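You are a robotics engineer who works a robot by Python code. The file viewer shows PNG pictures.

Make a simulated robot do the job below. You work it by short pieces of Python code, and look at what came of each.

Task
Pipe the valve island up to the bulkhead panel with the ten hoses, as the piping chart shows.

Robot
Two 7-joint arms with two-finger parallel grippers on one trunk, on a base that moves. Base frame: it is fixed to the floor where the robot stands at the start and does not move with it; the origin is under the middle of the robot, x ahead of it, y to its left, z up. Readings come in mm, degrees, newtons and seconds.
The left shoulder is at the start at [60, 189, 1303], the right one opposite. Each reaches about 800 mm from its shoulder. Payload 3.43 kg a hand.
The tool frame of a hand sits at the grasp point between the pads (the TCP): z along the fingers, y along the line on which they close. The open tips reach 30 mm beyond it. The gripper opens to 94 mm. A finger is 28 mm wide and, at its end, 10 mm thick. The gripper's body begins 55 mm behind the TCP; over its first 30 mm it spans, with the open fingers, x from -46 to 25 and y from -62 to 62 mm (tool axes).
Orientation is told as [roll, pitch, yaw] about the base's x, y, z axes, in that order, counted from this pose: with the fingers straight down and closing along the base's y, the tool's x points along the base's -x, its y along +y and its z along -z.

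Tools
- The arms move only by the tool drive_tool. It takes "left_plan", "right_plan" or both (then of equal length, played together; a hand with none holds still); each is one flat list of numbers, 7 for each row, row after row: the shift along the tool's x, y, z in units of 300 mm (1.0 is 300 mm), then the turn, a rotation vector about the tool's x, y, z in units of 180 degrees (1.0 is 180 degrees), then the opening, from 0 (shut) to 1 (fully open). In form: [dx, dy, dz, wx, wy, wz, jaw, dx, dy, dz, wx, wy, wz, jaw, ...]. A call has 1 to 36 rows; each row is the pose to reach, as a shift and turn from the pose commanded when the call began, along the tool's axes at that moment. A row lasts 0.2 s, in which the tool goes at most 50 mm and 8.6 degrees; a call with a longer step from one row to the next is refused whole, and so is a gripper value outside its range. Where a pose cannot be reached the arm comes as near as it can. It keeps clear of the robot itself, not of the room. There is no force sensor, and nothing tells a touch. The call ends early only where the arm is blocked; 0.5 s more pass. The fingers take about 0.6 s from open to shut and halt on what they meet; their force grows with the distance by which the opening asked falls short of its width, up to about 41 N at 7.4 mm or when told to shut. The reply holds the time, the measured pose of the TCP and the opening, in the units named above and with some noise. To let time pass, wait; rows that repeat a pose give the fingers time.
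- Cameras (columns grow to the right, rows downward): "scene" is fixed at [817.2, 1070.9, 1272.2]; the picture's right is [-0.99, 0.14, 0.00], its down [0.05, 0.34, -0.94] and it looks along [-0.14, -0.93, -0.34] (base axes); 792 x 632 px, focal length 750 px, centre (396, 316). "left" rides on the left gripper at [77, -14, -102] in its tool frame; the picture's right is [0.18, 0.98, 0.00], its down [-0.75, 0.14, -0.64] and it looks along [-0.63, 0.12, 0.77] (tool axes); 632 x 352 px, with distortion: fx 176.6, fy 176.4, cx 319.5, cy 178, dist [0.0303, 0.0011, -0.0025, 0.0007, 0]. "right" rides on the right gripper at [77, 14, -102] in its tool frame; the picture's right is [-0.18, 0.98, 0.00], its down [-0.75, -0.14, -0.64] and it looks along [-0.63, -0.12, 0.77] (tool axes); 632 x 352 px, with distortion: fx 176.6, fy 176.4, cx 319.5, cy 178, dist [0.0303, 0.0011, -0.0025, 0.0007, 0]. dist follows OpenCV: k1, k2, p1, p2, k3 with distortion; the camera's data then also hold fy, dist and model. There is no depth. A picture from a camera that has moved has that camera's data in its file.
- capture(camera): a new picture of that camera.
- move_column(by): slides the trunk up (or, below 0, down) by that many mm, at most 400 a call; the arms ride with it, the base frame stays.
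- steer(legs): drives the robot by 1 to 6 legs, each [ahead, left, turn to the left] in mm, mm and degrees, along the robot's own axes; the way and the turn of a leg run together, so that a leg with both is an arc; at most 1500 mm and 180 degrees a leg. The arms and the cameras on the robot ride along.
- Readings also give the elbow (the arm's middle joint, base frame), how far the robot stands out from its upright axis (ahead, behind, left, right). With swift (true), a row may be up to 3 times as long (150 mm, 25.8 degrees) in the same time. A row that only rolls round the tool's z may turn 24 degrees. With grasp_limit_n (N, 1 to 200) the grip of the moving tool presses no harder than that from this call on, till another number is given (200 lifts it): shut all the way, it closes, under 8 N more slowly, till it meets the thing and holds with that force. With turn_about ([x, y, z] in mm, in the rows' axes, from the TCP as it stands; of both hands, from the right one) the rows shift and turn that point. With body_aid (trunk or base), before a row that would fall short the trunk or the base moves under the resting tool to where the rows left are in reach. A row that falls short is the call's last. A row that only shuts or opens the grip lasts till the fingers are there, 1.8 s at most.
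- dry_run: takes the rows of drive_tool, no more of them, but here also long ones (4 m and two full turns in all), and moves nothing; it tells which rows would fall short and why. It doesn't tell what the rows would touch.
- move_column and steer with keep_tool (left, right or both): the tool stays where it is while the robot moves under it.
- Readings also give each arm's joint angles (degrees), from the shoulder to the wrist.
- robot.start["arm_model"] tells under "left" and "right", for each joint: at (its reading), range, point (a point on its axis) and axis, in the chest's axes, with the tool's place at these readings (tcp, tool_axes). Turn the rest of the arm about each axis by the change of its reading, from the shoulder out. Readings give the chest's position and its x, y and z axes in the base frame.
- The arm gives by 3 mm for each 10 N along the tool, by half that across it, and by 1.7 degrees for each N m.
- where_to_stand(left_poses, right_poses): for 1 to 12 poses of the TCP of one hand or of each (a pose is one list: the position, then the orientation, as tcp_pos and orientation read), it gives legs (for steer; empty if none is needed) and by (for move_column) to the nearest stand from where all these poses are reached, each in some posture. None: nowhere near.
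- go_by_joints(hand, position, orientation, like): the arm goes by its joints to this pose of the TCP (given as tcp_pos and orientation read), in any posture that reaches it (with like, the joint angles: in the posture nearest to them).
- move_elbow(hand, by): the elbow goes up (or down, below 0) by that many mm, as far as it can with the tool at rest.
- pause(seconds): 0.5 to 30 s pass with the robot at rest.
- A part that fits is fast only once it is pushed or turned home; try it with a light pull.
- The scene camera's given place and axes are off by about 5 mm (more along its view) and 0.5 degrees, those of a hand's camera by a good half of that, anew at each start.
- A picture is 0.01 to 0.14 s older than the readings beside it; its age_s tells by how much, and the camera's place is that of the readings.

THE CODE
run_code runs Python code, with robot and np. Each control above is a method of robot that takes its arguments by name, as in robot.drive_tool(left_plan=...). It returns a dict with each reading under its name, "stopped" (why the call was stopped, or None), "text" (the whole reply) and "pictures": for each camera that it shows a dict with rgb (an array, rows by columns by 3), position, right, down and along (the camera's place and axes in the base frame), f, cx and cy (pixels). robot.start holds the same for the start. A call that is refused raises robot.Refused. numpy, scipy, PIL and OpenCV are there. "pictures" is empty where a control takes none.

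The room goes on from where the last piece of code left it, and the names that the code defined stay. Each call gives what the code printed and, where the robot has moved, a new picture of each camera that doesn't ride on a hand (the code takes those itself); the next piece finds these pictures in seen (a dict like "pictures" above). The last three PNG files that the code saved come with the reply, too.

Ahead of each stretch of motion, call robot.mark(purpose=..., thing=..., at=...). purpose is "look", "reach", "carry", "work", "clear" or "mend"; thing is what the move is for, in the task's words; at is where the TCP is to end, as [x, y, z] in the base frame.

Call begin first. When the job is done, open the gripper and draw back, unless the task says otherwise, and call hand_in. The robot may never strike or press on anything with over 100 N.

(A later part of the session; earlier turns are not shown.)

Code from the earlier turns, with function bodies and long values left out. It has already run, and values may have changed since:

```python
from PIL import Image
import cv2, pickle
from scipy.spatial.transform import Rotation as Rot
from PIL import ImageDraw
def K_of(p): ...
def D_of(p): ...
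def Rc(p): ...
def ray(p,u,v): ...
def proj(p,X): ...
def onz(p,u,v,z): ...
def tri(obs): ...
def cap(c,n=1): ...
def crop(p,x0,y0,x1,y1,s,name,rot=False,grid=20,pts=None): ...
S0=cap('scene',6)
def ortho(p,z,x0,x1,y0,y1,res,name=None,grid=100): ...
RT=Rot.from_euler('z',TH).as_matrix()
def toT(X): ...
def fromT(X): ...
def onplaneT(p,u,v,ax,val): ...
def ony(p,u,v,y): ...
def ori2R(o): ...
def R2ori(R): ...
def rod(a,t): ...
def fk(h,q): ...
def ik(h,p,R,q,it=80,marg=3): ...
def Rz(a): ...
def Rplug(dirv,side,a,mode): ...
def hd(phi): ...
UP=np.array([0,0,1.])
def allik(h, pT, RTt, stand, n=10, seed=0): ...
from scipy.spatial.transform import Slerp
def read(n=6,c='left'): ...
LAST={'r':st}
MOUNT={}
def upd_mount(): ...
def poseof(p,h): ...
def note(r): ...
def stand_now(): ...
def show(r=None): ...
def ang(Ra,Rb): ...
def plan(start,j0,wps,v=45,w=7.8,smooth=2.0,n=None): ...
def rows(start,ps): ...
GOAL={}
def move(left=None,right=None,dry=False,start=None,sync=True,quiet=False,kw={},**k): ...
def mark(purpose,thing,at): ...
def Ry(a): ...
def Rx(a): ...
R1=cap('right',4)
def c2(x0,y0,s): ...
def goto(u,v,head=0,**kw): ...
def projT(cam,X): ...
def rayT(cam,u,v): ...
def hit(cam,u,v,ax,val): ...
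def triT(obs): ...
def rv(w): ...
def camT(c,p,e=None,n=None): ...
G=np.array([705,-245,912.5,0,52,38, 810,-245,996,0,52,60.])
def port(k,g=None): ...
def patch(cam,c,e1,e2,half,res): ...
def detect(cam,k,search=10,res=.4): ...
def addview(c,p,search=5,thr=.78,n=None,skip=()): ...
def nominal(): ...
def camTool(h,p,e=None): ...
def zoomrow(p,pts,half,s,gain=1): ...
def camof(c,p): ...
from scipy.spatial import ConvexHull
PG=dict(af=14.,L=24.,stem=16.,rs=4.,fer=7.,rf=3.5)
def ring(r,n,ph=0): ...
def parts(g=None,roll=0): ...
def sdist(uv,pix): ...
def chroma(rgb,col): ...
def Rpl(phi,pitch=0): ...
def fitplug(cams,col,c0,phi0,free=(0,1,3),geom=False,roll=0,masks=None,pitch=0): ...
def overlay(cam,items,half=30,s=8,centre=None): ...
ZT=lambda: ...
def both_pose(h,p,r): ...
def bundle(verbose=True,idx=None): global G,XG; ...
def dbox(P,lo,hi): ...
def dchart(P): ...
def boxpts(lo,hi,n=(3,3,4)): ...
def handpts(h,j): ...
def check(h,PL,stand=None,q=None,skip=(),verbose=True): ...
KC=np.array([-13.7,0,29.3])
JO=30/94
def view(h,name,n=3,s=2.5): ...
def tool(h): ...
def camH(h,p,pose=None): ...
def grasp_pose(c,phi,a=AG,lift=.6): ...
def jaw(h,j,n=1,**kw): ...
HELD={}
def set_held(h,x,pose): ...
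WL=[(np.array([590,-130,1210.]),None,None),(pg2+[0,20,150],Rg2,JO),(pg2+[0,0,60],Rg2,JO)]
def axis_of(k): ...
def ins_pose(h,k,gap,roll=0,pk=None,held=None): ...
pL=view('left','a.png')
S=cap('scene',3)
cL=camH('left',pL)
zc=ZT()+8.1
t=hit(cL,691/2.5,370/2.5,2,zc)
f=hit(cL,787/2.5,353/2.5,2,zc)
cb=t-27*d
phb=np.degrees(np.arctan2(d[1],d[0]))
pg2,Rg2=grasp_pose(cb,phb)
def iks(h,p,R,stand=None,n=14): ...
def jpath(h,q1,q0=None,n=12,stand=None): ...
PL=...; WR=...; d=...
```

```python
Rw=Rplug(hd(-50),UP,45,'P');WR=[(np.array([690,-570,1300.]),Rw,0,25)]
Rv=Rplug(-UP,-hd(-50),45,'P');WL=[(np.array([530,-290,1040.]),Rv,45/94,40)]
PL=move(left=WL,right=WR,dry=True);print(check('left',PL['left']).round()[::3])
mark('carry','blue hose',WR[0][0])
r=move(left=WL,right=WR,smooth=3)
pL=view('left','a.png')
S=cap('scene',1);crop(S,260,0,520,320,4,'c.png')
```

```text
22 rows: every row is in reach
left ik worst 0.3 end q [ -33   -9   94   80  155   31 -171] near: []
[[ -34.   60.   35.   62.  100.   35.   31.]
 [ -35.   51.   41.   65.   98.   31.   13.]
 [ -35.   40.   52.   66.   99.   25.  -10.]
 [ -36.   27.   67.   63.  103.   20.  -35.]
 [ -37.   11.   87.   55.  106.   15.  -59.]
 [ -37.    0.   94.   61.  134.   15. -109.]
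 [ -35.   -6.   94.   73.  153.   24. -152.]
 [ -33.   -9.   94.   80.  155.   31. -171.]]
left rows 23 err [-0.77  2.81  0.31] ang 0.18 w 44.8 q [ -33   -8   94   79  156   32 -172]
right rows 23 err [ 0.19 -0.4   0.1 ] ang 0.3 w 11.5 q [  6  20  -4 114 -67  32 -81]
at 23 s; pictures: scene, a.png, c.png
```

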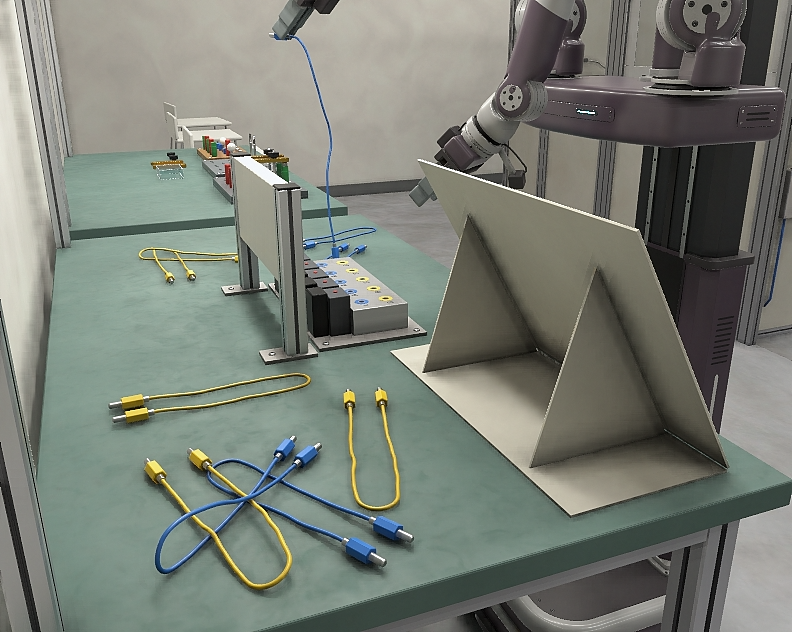

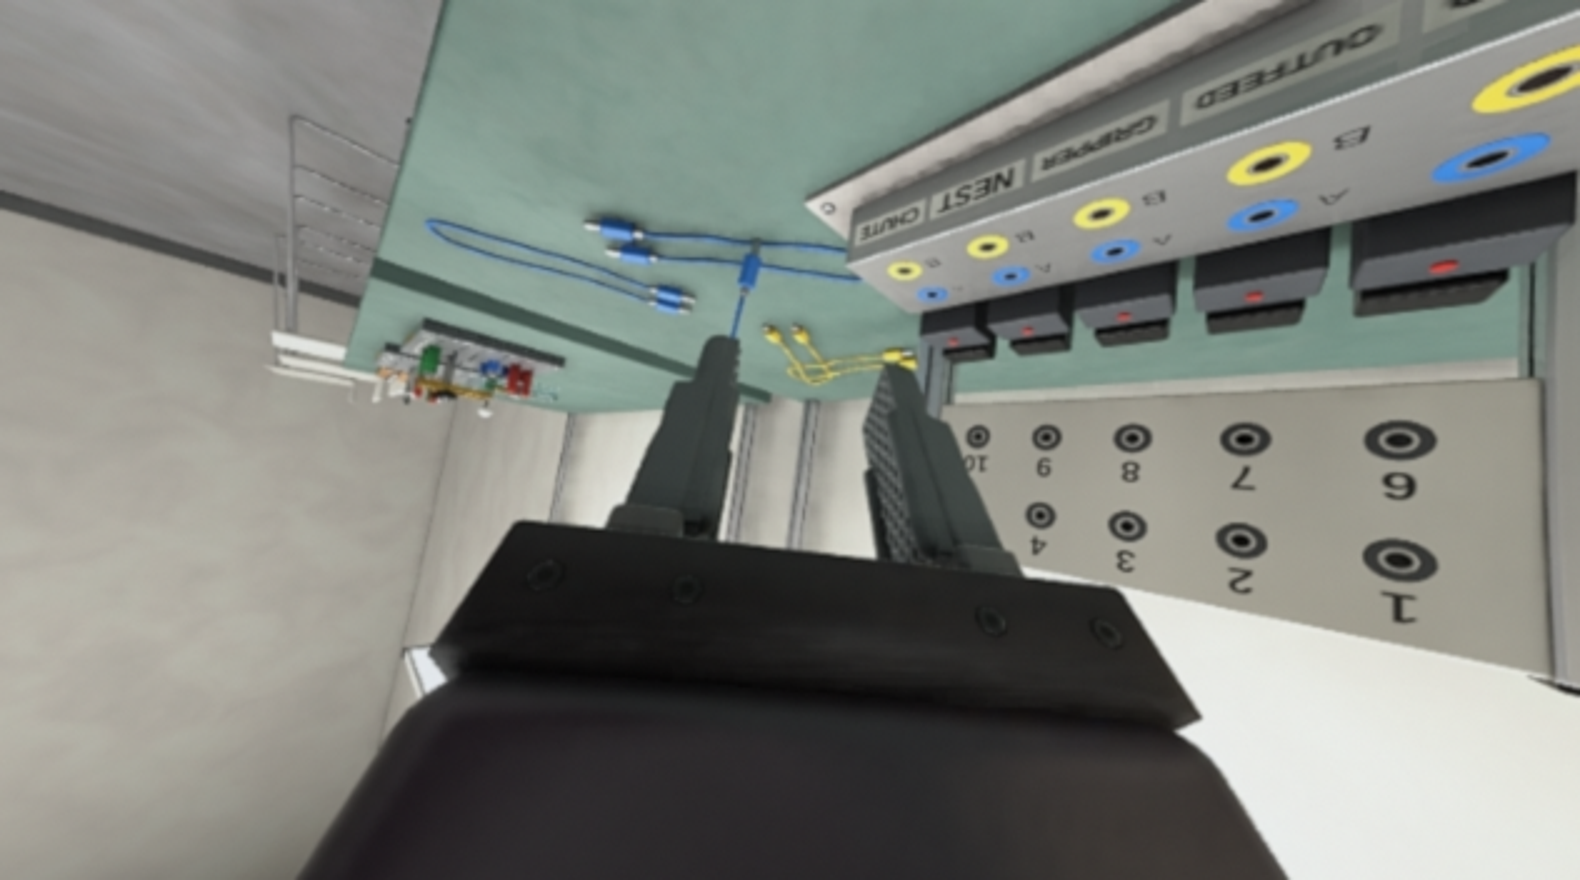

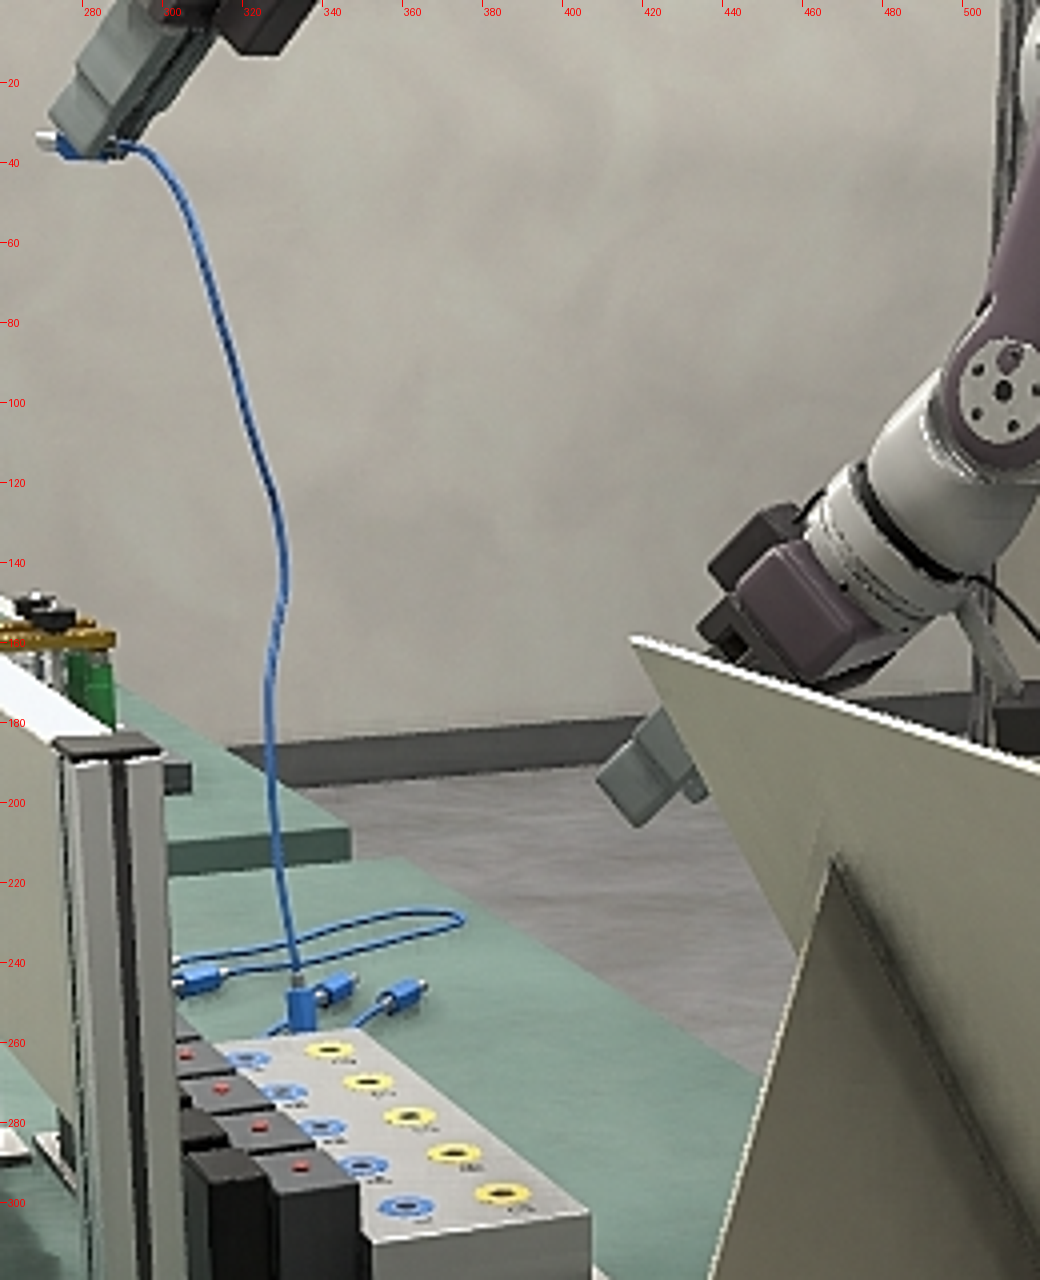

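```python
def ave_view(h,n=3):
    """picture whose pose is the mean of camera data and TCP reading"""
    p=cap(h,n);P,R=both_pose(h,p,LAST['r']);t,Rm=MOUNT[h][:2];q=dict(p);q['position']=fromT(P+R@t);M=RT@R@Rm;q['right'],q['down'],q['along']=M.T;q['tool']=(P,R);return q
pL=ave_view('left');print(addview('left',pL,5));SIGN=np.array([.6,.6,.6,.1,.1,.1]);bundle()
S=cap('scene',3);cS=camT('scene',S);cL=camof('left',pL)
crop(S,315,225,365,275,16,'a.png',grid=10);crop(pL,275,85,325,135,16,'b.png',grid=10)
X,e=triT([(cS,334.5,251.5),(cL,299.5,108)]);print(X,e)
```

```text
['A1', 'A2', 'A3', 'A4', 'A5', 'B2', 'B3', 'B4', 'B5', 'P1', 'P2', 'P3', 'P4', 'P6', 'P7', 'P8', 'P9', 'P10']
G [ 708.85 -248.87  905.75    0.45   51.95   37.9   811.59 -248.08  989.13    0.47   51.98   59.98] 
sd [0.65 0.43 0.86 0.08 0.06 0.07 0.67 0.49 0.85 0.08 0.05 0.07]
XG [ 13.65 -13.69  29.22  47.76  24.29 -64.72 -39.01 -21.39  21.48  39.07] grip res 0.7
[ 0.05  0.48 -0.21  0.14  0.26 -0.25 -0.14 -0.73  0.58  0.46  0.19 -0.55  0.99  0.15 -0.89  0.67]
scene [-0.98 -1.18  2.07 -0.43 -0.26  0.22] sd [1.88 1.97 1.67 0.09 0.09 0.08]
left [-1.43 -3.91  2.91  0.16 -0.38  0.13] sd [0.21 0.59 0.7  0.06 0.07 0.05]
right [ 0.83 -1.21  4.36  0.13  0.19  0.02] sd [0.25 0.58 0.69 0.08 0.09 0.06]
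  scene 10 rms 0.13 n [ 0. -0.  0. -0. -0.  0.]
  left 1 rms 0.01 n [ 0.01  0.07 -0.12  0.04  0.03  0.02]
  left 18 rms 0.07 n [ 0.07  0.33  0.36 -0.09 -0.02 -0.  ]
  right 20 rms 0.04 n [ 0.08 -0.26  0.05 -0.02 -0.06  0.02]
  left 11 rms 0.04 n [-0.71  0.58  0.03 -0.03 -0.01 -0.06]
  right 10 rms 0.02 n [-0.52 -0.14  0.07  0.03  0.07 -0.03]
  left 18 rms 0.04 n [ 0.66 -0.42 -0.58  0.    0.04  0.05]
[ 646.31 -481.08  887.24] [1.9, 1.9]
at 23 s; pictures: a.png, b.png
```

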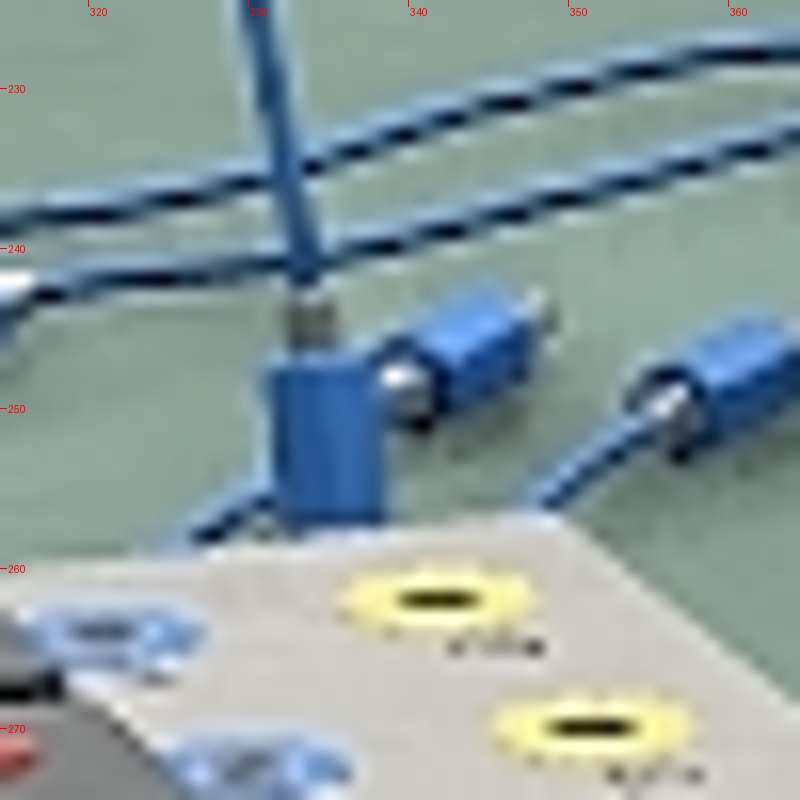

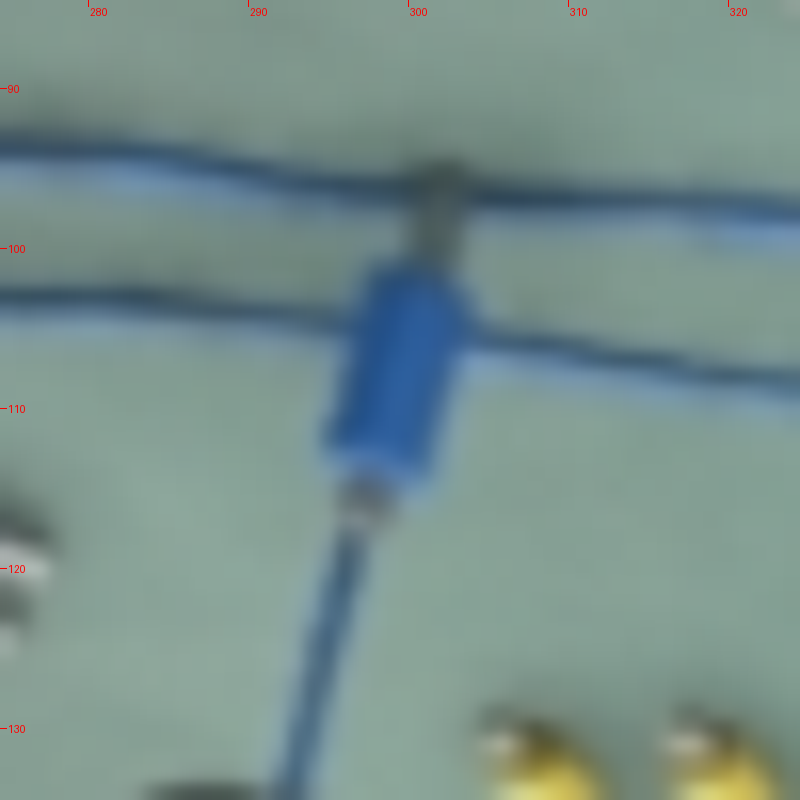

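```python
fer,e=triT([(cS,333.8,244.6),(cL,297.4,115.8)]);tip=hit(cL,301.8,96,2,861.5);print(fer,e,tip,np.linalg.norm(fer-tip))
def catch_pose(c,d,head,h=13,a=45):
    s=-hd(head);s=s-d*(s@d);s/=np.linalg.norm(s);R=Rplug(d,s,a,'P');back=27.4*np.sin(np.radians(a))+1.5-PG['L']/2
    k=c-back*d-h*s;return k-R@KC,R
db=-UP;cb=np.array([fer[0],fer[1],887.])
pc,Rcatch=catch_pose(cb,db,-15);ppre=pc-60*hd(-15)+[0,0,15];print(pc,ppre)
sols=iks('left',ppre,Rcatch);print(sols)
for q in sols:
    jp=jpath('left',q,n=10);print(q);print(np.array([np.r_[p,R[:,2],R[:,0]] for p,R in jp])[::2]);check('left',[(p,R,.5) for p,R in jp])
PL=move(left=[(ppre,Rcatch,45/94)],dry=True);print(check('left',PL['left']).round())
print('solenoid front',triT([(camof('right',R1),*c2(240,10,7)(878,345)),(camof('scene',S0),348.8,295.2)]))
```

```text
[ 646.63 -484.76  901.14] [0.6, 0.6] [ 645.15 -477.72  861.5 ] 40.291830238189455
[ 629.82 -480.25  906.91] [ 571.86 -464.72  921.91]
[[-63, 71, 23, 67, 67, -34, -25], [-63, 67, 32, 59, -110, 34, 152]]
[-63, 71, 23, 67, 67, -34, -25]
[[ 530.93 -287.91 1040.94    0.46   -0.54   -0.7    -0.45    0.54   -0.71]
 [ 509.77 -321.22 1008.17    0.25   -0.46   -0.85   -0.65    0.57   -0.5 ]
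 [ 508.13 -338.77  975.19    0.18   -0.28   -0.94   -0.76    0.57   -0.31]
 [ 527.53 -359.68  947.29    0.27   -0.12   -0.95   -0.82    0.49   -0.29]
 [ 555.59 -400.04  928.68    0.47   -0.07   -0.88   -0.81    0.37   -0.47]
 [ 570.99 -464.75  921.35    0.68   -0.18   -0.71   -0.69    0.18   -0.7 ]]
left ik worst 0.3 end q [-63  60  76   3 102 -32 -66] near: []
[-63, 67, 32, 59, -110, 34, 152]
[[ 530.93 -287.91 1040.94    0.46   -0.54   -0.7    -0.45    0.54   -0.71]
 [ 449.18 -353.33 1020.92   -0.05   -0.62   -0.78   -0.69    0.59   -0.42]
 [ 401.64 -328.76  980.48   -0.34   -0.24   -0.91   -0.74    0.67    0.1 ]
 [ 446.22 -292.58  943.85   -0.13    0.21   -0.97   -0.84    0.49    0.22]
 [ 539.38 -335.92  928.34    0.39    0.25   -0.89   -0.88    0.39   -0.28]
 [ 575.85 -469.35  928.21    0.69   -0.19   -0.7    -0.68    0.16   -0.72]]
left ik worst 0.1 end q [ -63   74   16   72 -114   35  157] near: []
7 rows: left hand would fall short: row 2, 3, 4, 5, 6, 7 (row 2: joint 3, 5, 7 at its end (1 is at the shoulder); short by 21.0 mm and 4.0 degrees; another posture of the arm reaches the last pose; with body_aid the robot looks for a place from which the rows are in reach)
left ik worst 139.5 end q [ -45   46   94    3  163    8 -171] near: []
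[[ -34.   -5.   94.   77.  158.   31. -171.]
 [ -38.    2.   94.   68.  163.   30. -171.]
 [ -39.   12.   94.   56.  163.   28. -171.]
 [ -41.   23.   94.   40.  163.   23. -171.]
 [ -43.   36.   94.   20.  163.   15. -171.]
 [ -45.   46.   94.    3.  163.    7. -171.]
 [ -45.   46.   94.    3.  163.    8. -171.]]
solenoid front (array([ 733.04, -124.93,  924.2 ]), [0.5, 0.5])
at 23 s; pictures: scene
```

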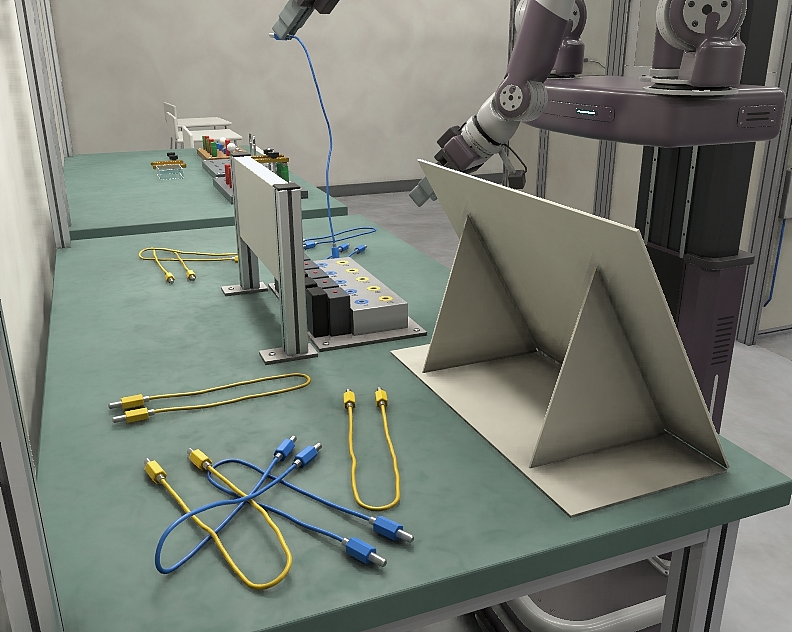

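```python
def gbj(h,p,R,like=None):
    kw={} if like is None else dict(like=[float(x) for x in like])
    r=robot.go_by_joints(hand=h,position=[float(x) for x in fromT(p)],orientation=[float(x) for x in R2ori(RT@R)],**kw);note(r);GOAL[h]=(np.array(p,float),R)
    P,Rm=tool(h);print(h,'t',r['clock'],r['stopped'],'err',P-p,round(ang(R,Rm),2),'q',np.round(r[h+'_joint angles']).astype(int));return r
db=(tip-fer)/np.linalg.norm(tip-fer);cb=tip-26*db;print(db,cb)
pc,Rcatch=catch_pose(cb,db,-15);ppre=pc-55*hd(-15)+[0,0,12]
sols=iks('left',ppre,Rcatch);print(sols)
q=min(sols,key=lambda q:np.abs(np.array(q)-[-63,71,23,67,67,-34,-25]).sum())
mark('reach','blue hose, second plug',pc)
r=gbj('left',ppre,Rcatch,q)
pL=ave_view('left');cL=camT('left',pL);S=cap('scene',3);cS=camT('scene',S)
Image.fromarray(pL['rgb']).resize((1264,704),Image.BICUBIC).save('a.png')
def Rdir(d,s):
    d=np.array(d,float);d/=np.linalg.norm(d);z=s-d*(s@d);z/=np.linalg.norm(z);return np.array([d,np.cross(z,d),z]).T
Image.fromarray(np.hstack([overlay(cL,[(cb,Rdir(db,hd(0)))],40,9),overlay(cS,[(cb,Rdir(db,hd(0)))],20,18)])).save('b.png')
```

```text
[-0.04  0.17 -0.98] [ 646.11 -482.26  887.08]
[[-64, 77, 14, 65, 90, -34, -54], [-64, 75, 18, 61, -88, 34, 125]]
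left t 25.4 None err [-0.71 -0.17 -1.05] 0.22 q [-64  76  17  62  92 -34 -55]
at 25 s; pictures: scene, a.png, b.png
```

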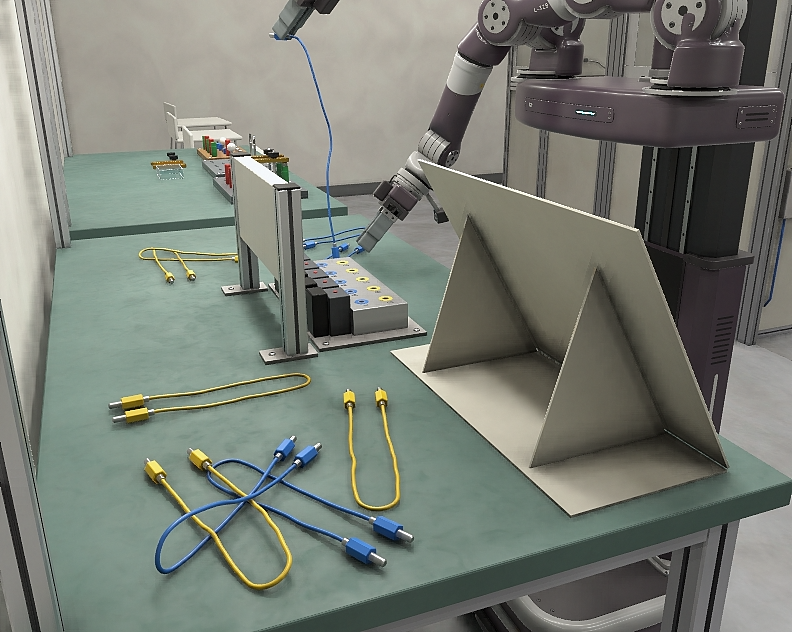

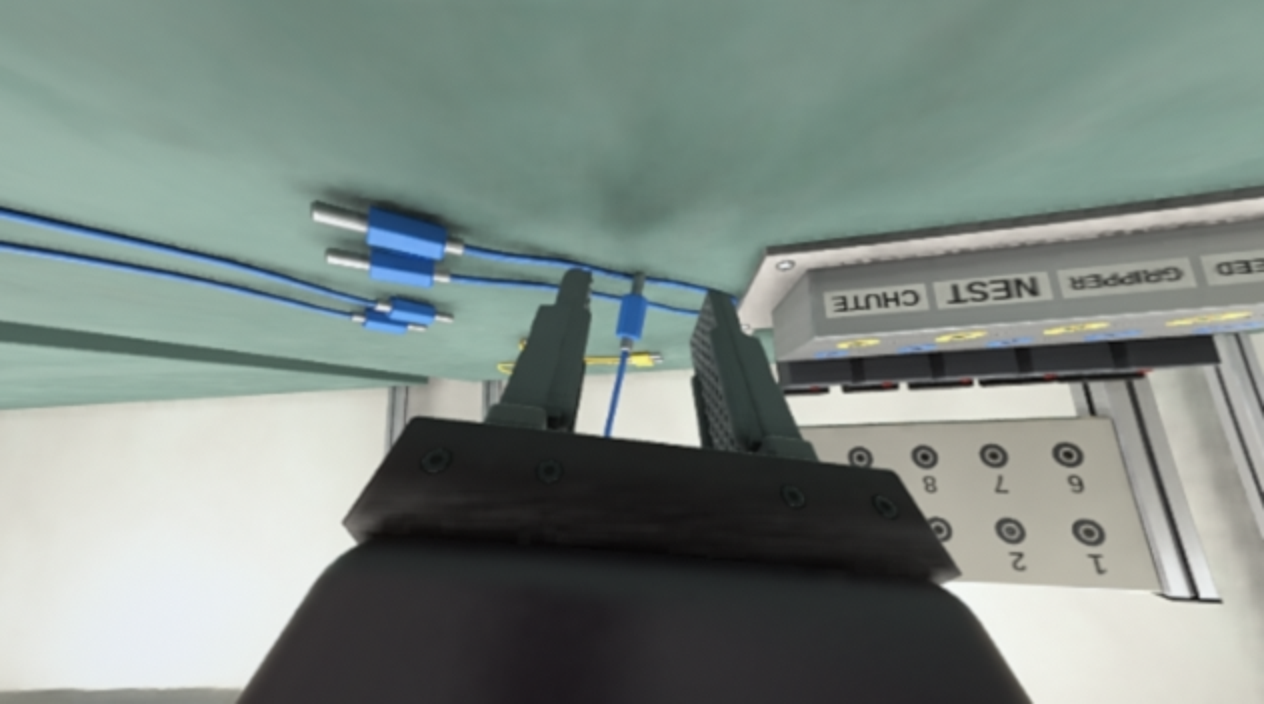

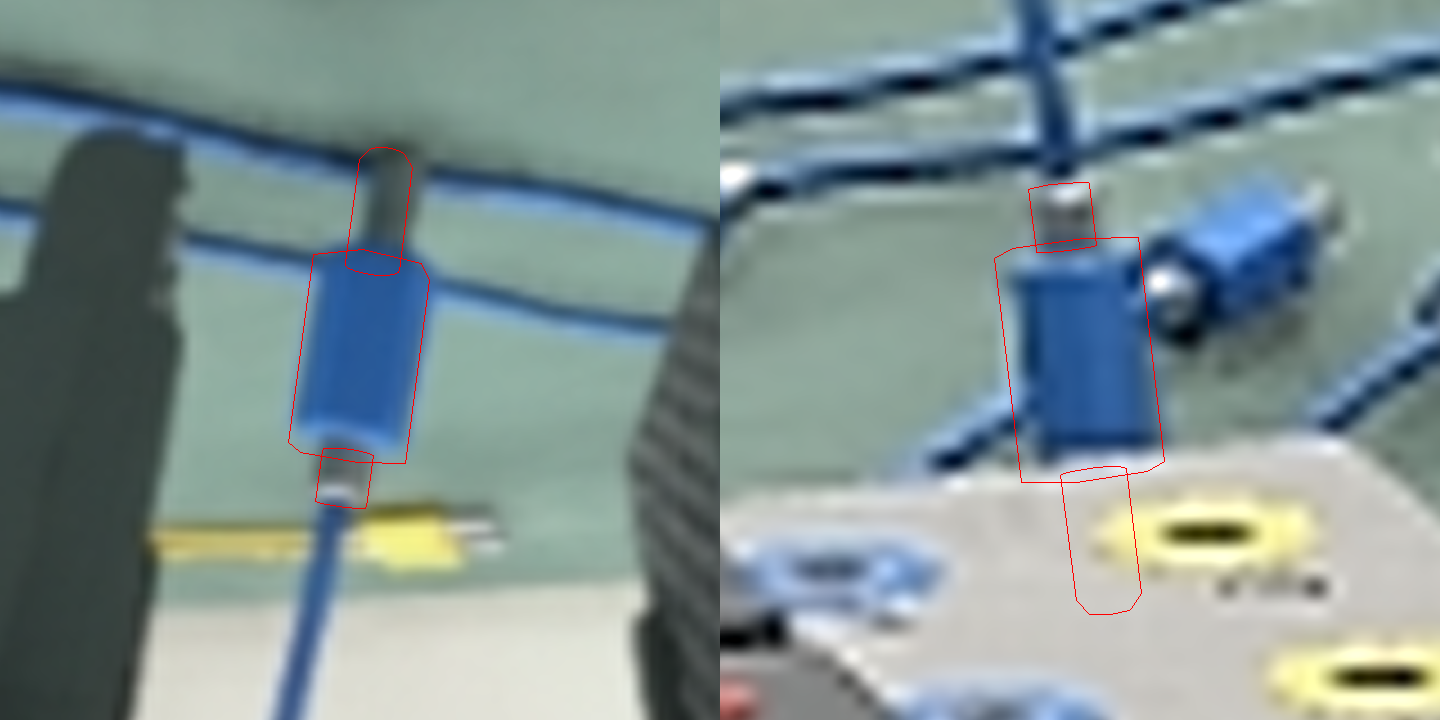

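```python
PG.update(L=22.4,af=13.2,stem=16.,rs=3.3,fer=7.3,rf=3.1)
cb2=cb+np.array([.2,.5,-.4])
pc,Rcatch=catch_pose(cb2,db,-15)
r=move(left=[(pc-15*hd(-15),Rcatch,36/94,25),(pc,Rcatch,28/94,12)],smooth=1.5)
pL=ave_view('left');cL=camT('left',pL);Pb=pL['tool']
im1=overlay(cL,[(cb2,Rdir(db,hd(0)))],40,9)
r=jaw('left',0.)
pL=ave_view('left');cL=camT('left',pL);S=cap('scene',3);cS=camT('scene',S)
P,R=Pb;c=R.T@(cb2-P);d=R.T@db;print(c,d);c[1]=0;d[1]=0;d/=np.linalg.norm(d);HELD['left']=dict(c=c,d=d)
def held_world(h,pose):
    P,R=pose;H=HELD[h];return P+R@H['c'],Rdir(R@H['d'],np.cross(R@H['d'],R[:,1]))
Image.fromarray(np.hstack([im1,overlay(cL,[held_world('left',pL['tool'])],40,9)])).save('a.png')
Image.fromarray(overlay(cS,[held_world('left',pL['tool'])],20,18)).save('b.png')
```

```text
left rows 5 err [ 1.22 -0.56  1.74] ang 0.35 w 28.0 q [-58  87   6  52 102 -33 -72]
left width 13.2 None
[ 4.34  0.02 27.45] [0.7  0.   0.71]
at 28 s; pictures: scene, a.png, b.png
```

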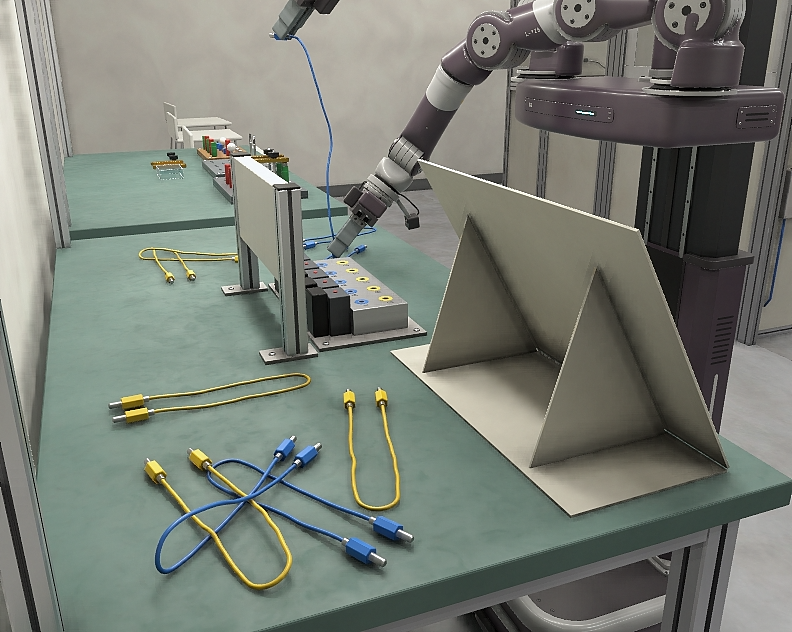

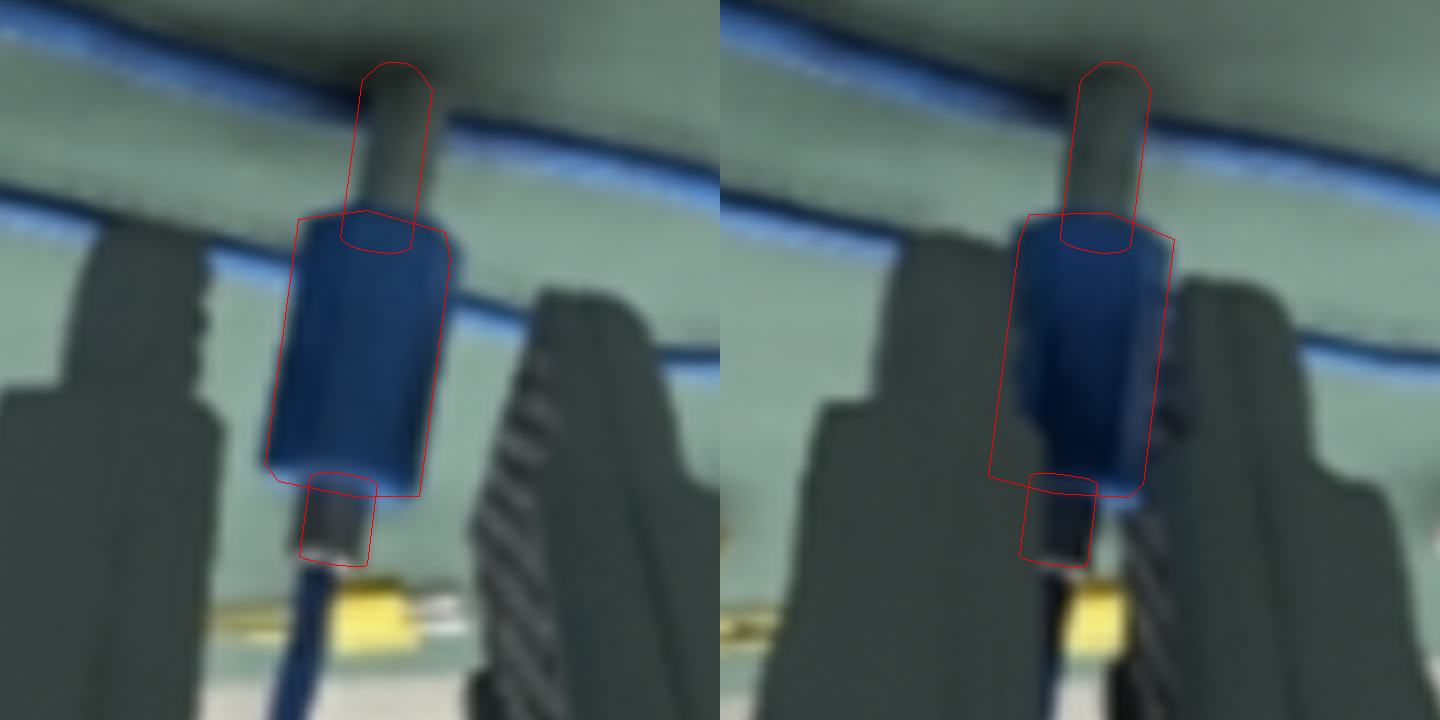

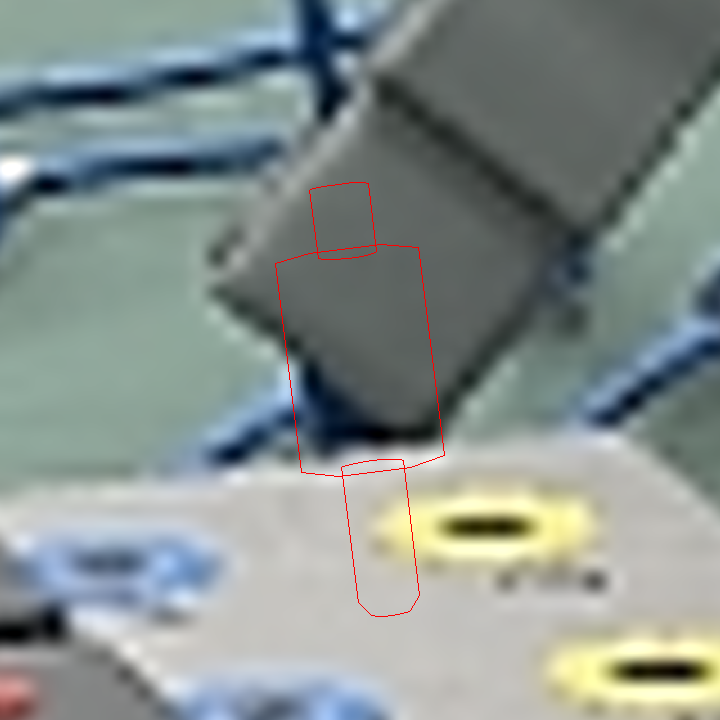

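```python
def slerp(Ra,Rb,t): return Slerp([0,1],Rot.from_matrix(np.array([Ra,Rb])))(t).as_matrix()
Pl,Rl=tool('left');pp,Rp=ins_pose('left','A5',24,0)
print(Rp[:,2])
WL=[(Pl+[0,0,75],slerp(Rl,Rp,.3),0,30),(pp+[-10,-10,20],Rp,0,35),(pp,Rp,0,15)]
_,Rp9=ins_pose('right','P9',45,-20);Pr,Rr=tool('right')
WR=[(np.array([690,-490,1230.]),slerp(Rr,Rp9,.5),0,20)]
PL=move(left=WL,right=WR,dry=True);check('left',PL['left']);check('right',PL['right']);
print([round(np.linalg.norm(a[0]-b[0])) for a,b in zip(PL['left'],PL['right'])])
```

```text
[ 0.7   0.01 -0.71]
10 rows: every row is in reach
left ik worst 0.2 end q [-45  63  27  67  70 -32 -32] near: [(('fing', 'sol'), 18, 9), (('fing', 'table'), 25, 0)]
right ik worst 0.2 end q [  -3   19    9  121 -108   29  -55] near: []
[395, 367, 330, 306, 298, 295, 295, 296, 299, 300]
at 28 s; pictures: scene
```

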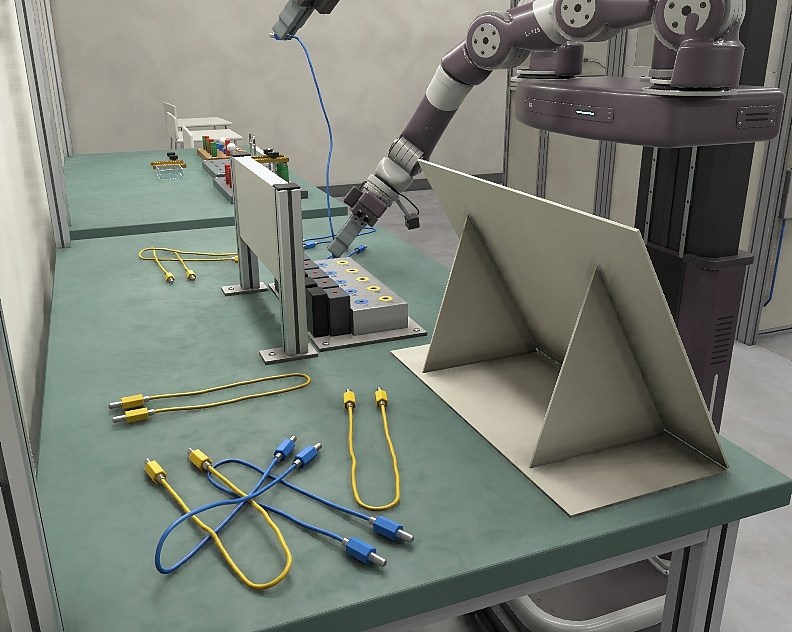

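```python
mark('carry','blue hose to valve CHUTE port A',pp)
r=move(left=WL,right=WR)
def ringpts(k,r,n=24):
    t=np.linspace(0,2*np.pi,n+1);e1=hd(G[3]+90);e2=UP if k[0]=='P' else hd(G[3]);return port(k)+r*(np.outer(np.cos(t),e1)+np.outer(np.sin(t),e2))
def overlay2(cam,items,ports,centre,half,s,draw=True,gain=1):
    c=projT(cam,centre)[0];t=(np.arange(2*half*s)+.5)/s-half;U,V=np.meshgrid(c[0]+t,c[1]+t)
    a=cv2.remap(cam[2]['rgb'],U.astype(np.float32),V.astype(np.float32),cv2.INTER_CUBIC)
    if gain!=1: a=(255*(a/255.)**(1/gain)).astype(np.uint8)
    im=Image.fromarray(a);d=ImageDraw.Draw(im)
    if draw:
        for X,R in items:
            for k,v in parts().items():
                if k=='hose':continue
                uv=(projT(cam,X+v@R.T)-c+half)*s;h=ConvexHull(uv).vertices;d.line([tuple(q) for q in uv[np.r_[h,h[0]]]],fill='red')
        for k in ports:
            for r in(3.6,10.5): d.line([tuple(q) for q in (projT(cam,ringpts(k,r))-c+half)*s],fill='lime')
    return np.array(im)
pL=ave_view('left');pR=ave_view('right');S=cap('scene',4);cS=camT('scene',S)
print(addview('left',pL,4),addview('right',pR,4));bundle()
cL=camof('left',pL);it=[held_world('left',pL['tool'])];ctr=port('A5')+[0,0,18]
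Image.fromarray(np.vstack([np.hstack([overlay2(cL,it,['A5','B5'],ctr,40,9,d),overlay2(cS,it,['A5','B5'],ctr,20,18,d)]) for d in(True,False)])).save('a.png')
Image.fromarray(pL['rgb']).resize((1264,704),Image.BICUBIC).save('b.png');Image.fromarray(pR['rgb']).resize((1264,704),Image.BICUBIC).save('c.png')
```

```text
left rows 10 err [-0.52 -0.28 -1.15] ang 0.36 w 13.2 q [-45  62  27  67  69 -32 -31]
right rows 10 err [ 0.34 -0.98  0.02] ang 0.45 w 11.5 q [  -3   18   10  120 -107   28  -56]
['A1', 'A2', 'A3', 'A4', 'A5', 'B2', 'B3', 'B4', 'B5', 'P6', 'P7', 'P8'] ['P1', 'P2', 'P3', 'P4', 'P5', 'P6', 'P7', 'P8', 'P9', 'P10']
G [ 709.09 -248.71  905.76    0.45   51.92   37.93  811.79 -247.93  989.21    0.47   51.96   59.96] 
sd [0.54 0.31 0.71 0.06 0.04 0.05 0.57 0.35 0.7  0.06 0.04 0.06]
XG [ 13.66 -13.71  29.3   47.8   24.2  -64.57 -39.16 -21.47  21.58  39.25] grip res 0.69
[ 0.06  0.45 -0.19  0.11  0.25 -0.26 -0.13 -0.75  0.59  0.49  0.21 -0.52  1.01  0.19 -0.86  0.71]
scene [-1.13 -1.24  1.86 -0.44 -0.26  0.24] sd [1.84 1.92 1.54 0.09 0.09 0.08]
left [-1.51 -4.08  2.85  0.11 -0.34  0.15] sd [0.2  0.52 0.61 0.06 0.06 0.05]
right [ 0.9  -1.4   4.3   0.06  0.18  0.02] sd [0.21 0.51 0.61 0.07 0.07 0.05]
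  scene 10 rms 0.14 n [ 0. -0.  0. -0. -0.  0.]
  left 1 rms 0.01 n [ 0.01  0.07 -0.12  0.04  0.03  0.02]
  left 18 rms 0.07 n [ 0.05  0.37  0.43 -0.11 -0.01 -0.01]
  right 20 rms 0.04 n [ 0.13 -0.25 -0.1  -0.   -0.04  0.04]
  left 11 rms 0.04 n [-0.58  0.68  0.13 -0.06 -0.   -0.07]
  right 10 rms 0.02 n [-0.41 -0.06  0.03  0.03  0.08 -0.01]
  left 18 rms 0.05 n [ 0.98 -0.31 -0.72  0.02  0.03  0.01]
  left 12 rms 0.06 n [-0.31  0.19 -0.    0.06 -0.01  0.14]
  right 10 rms 0.03 n [-0.33 -0.51  0.14  0.02  0.05  0.01]
at 30 s; pictures: scene, a.png, b.png, c.png
```

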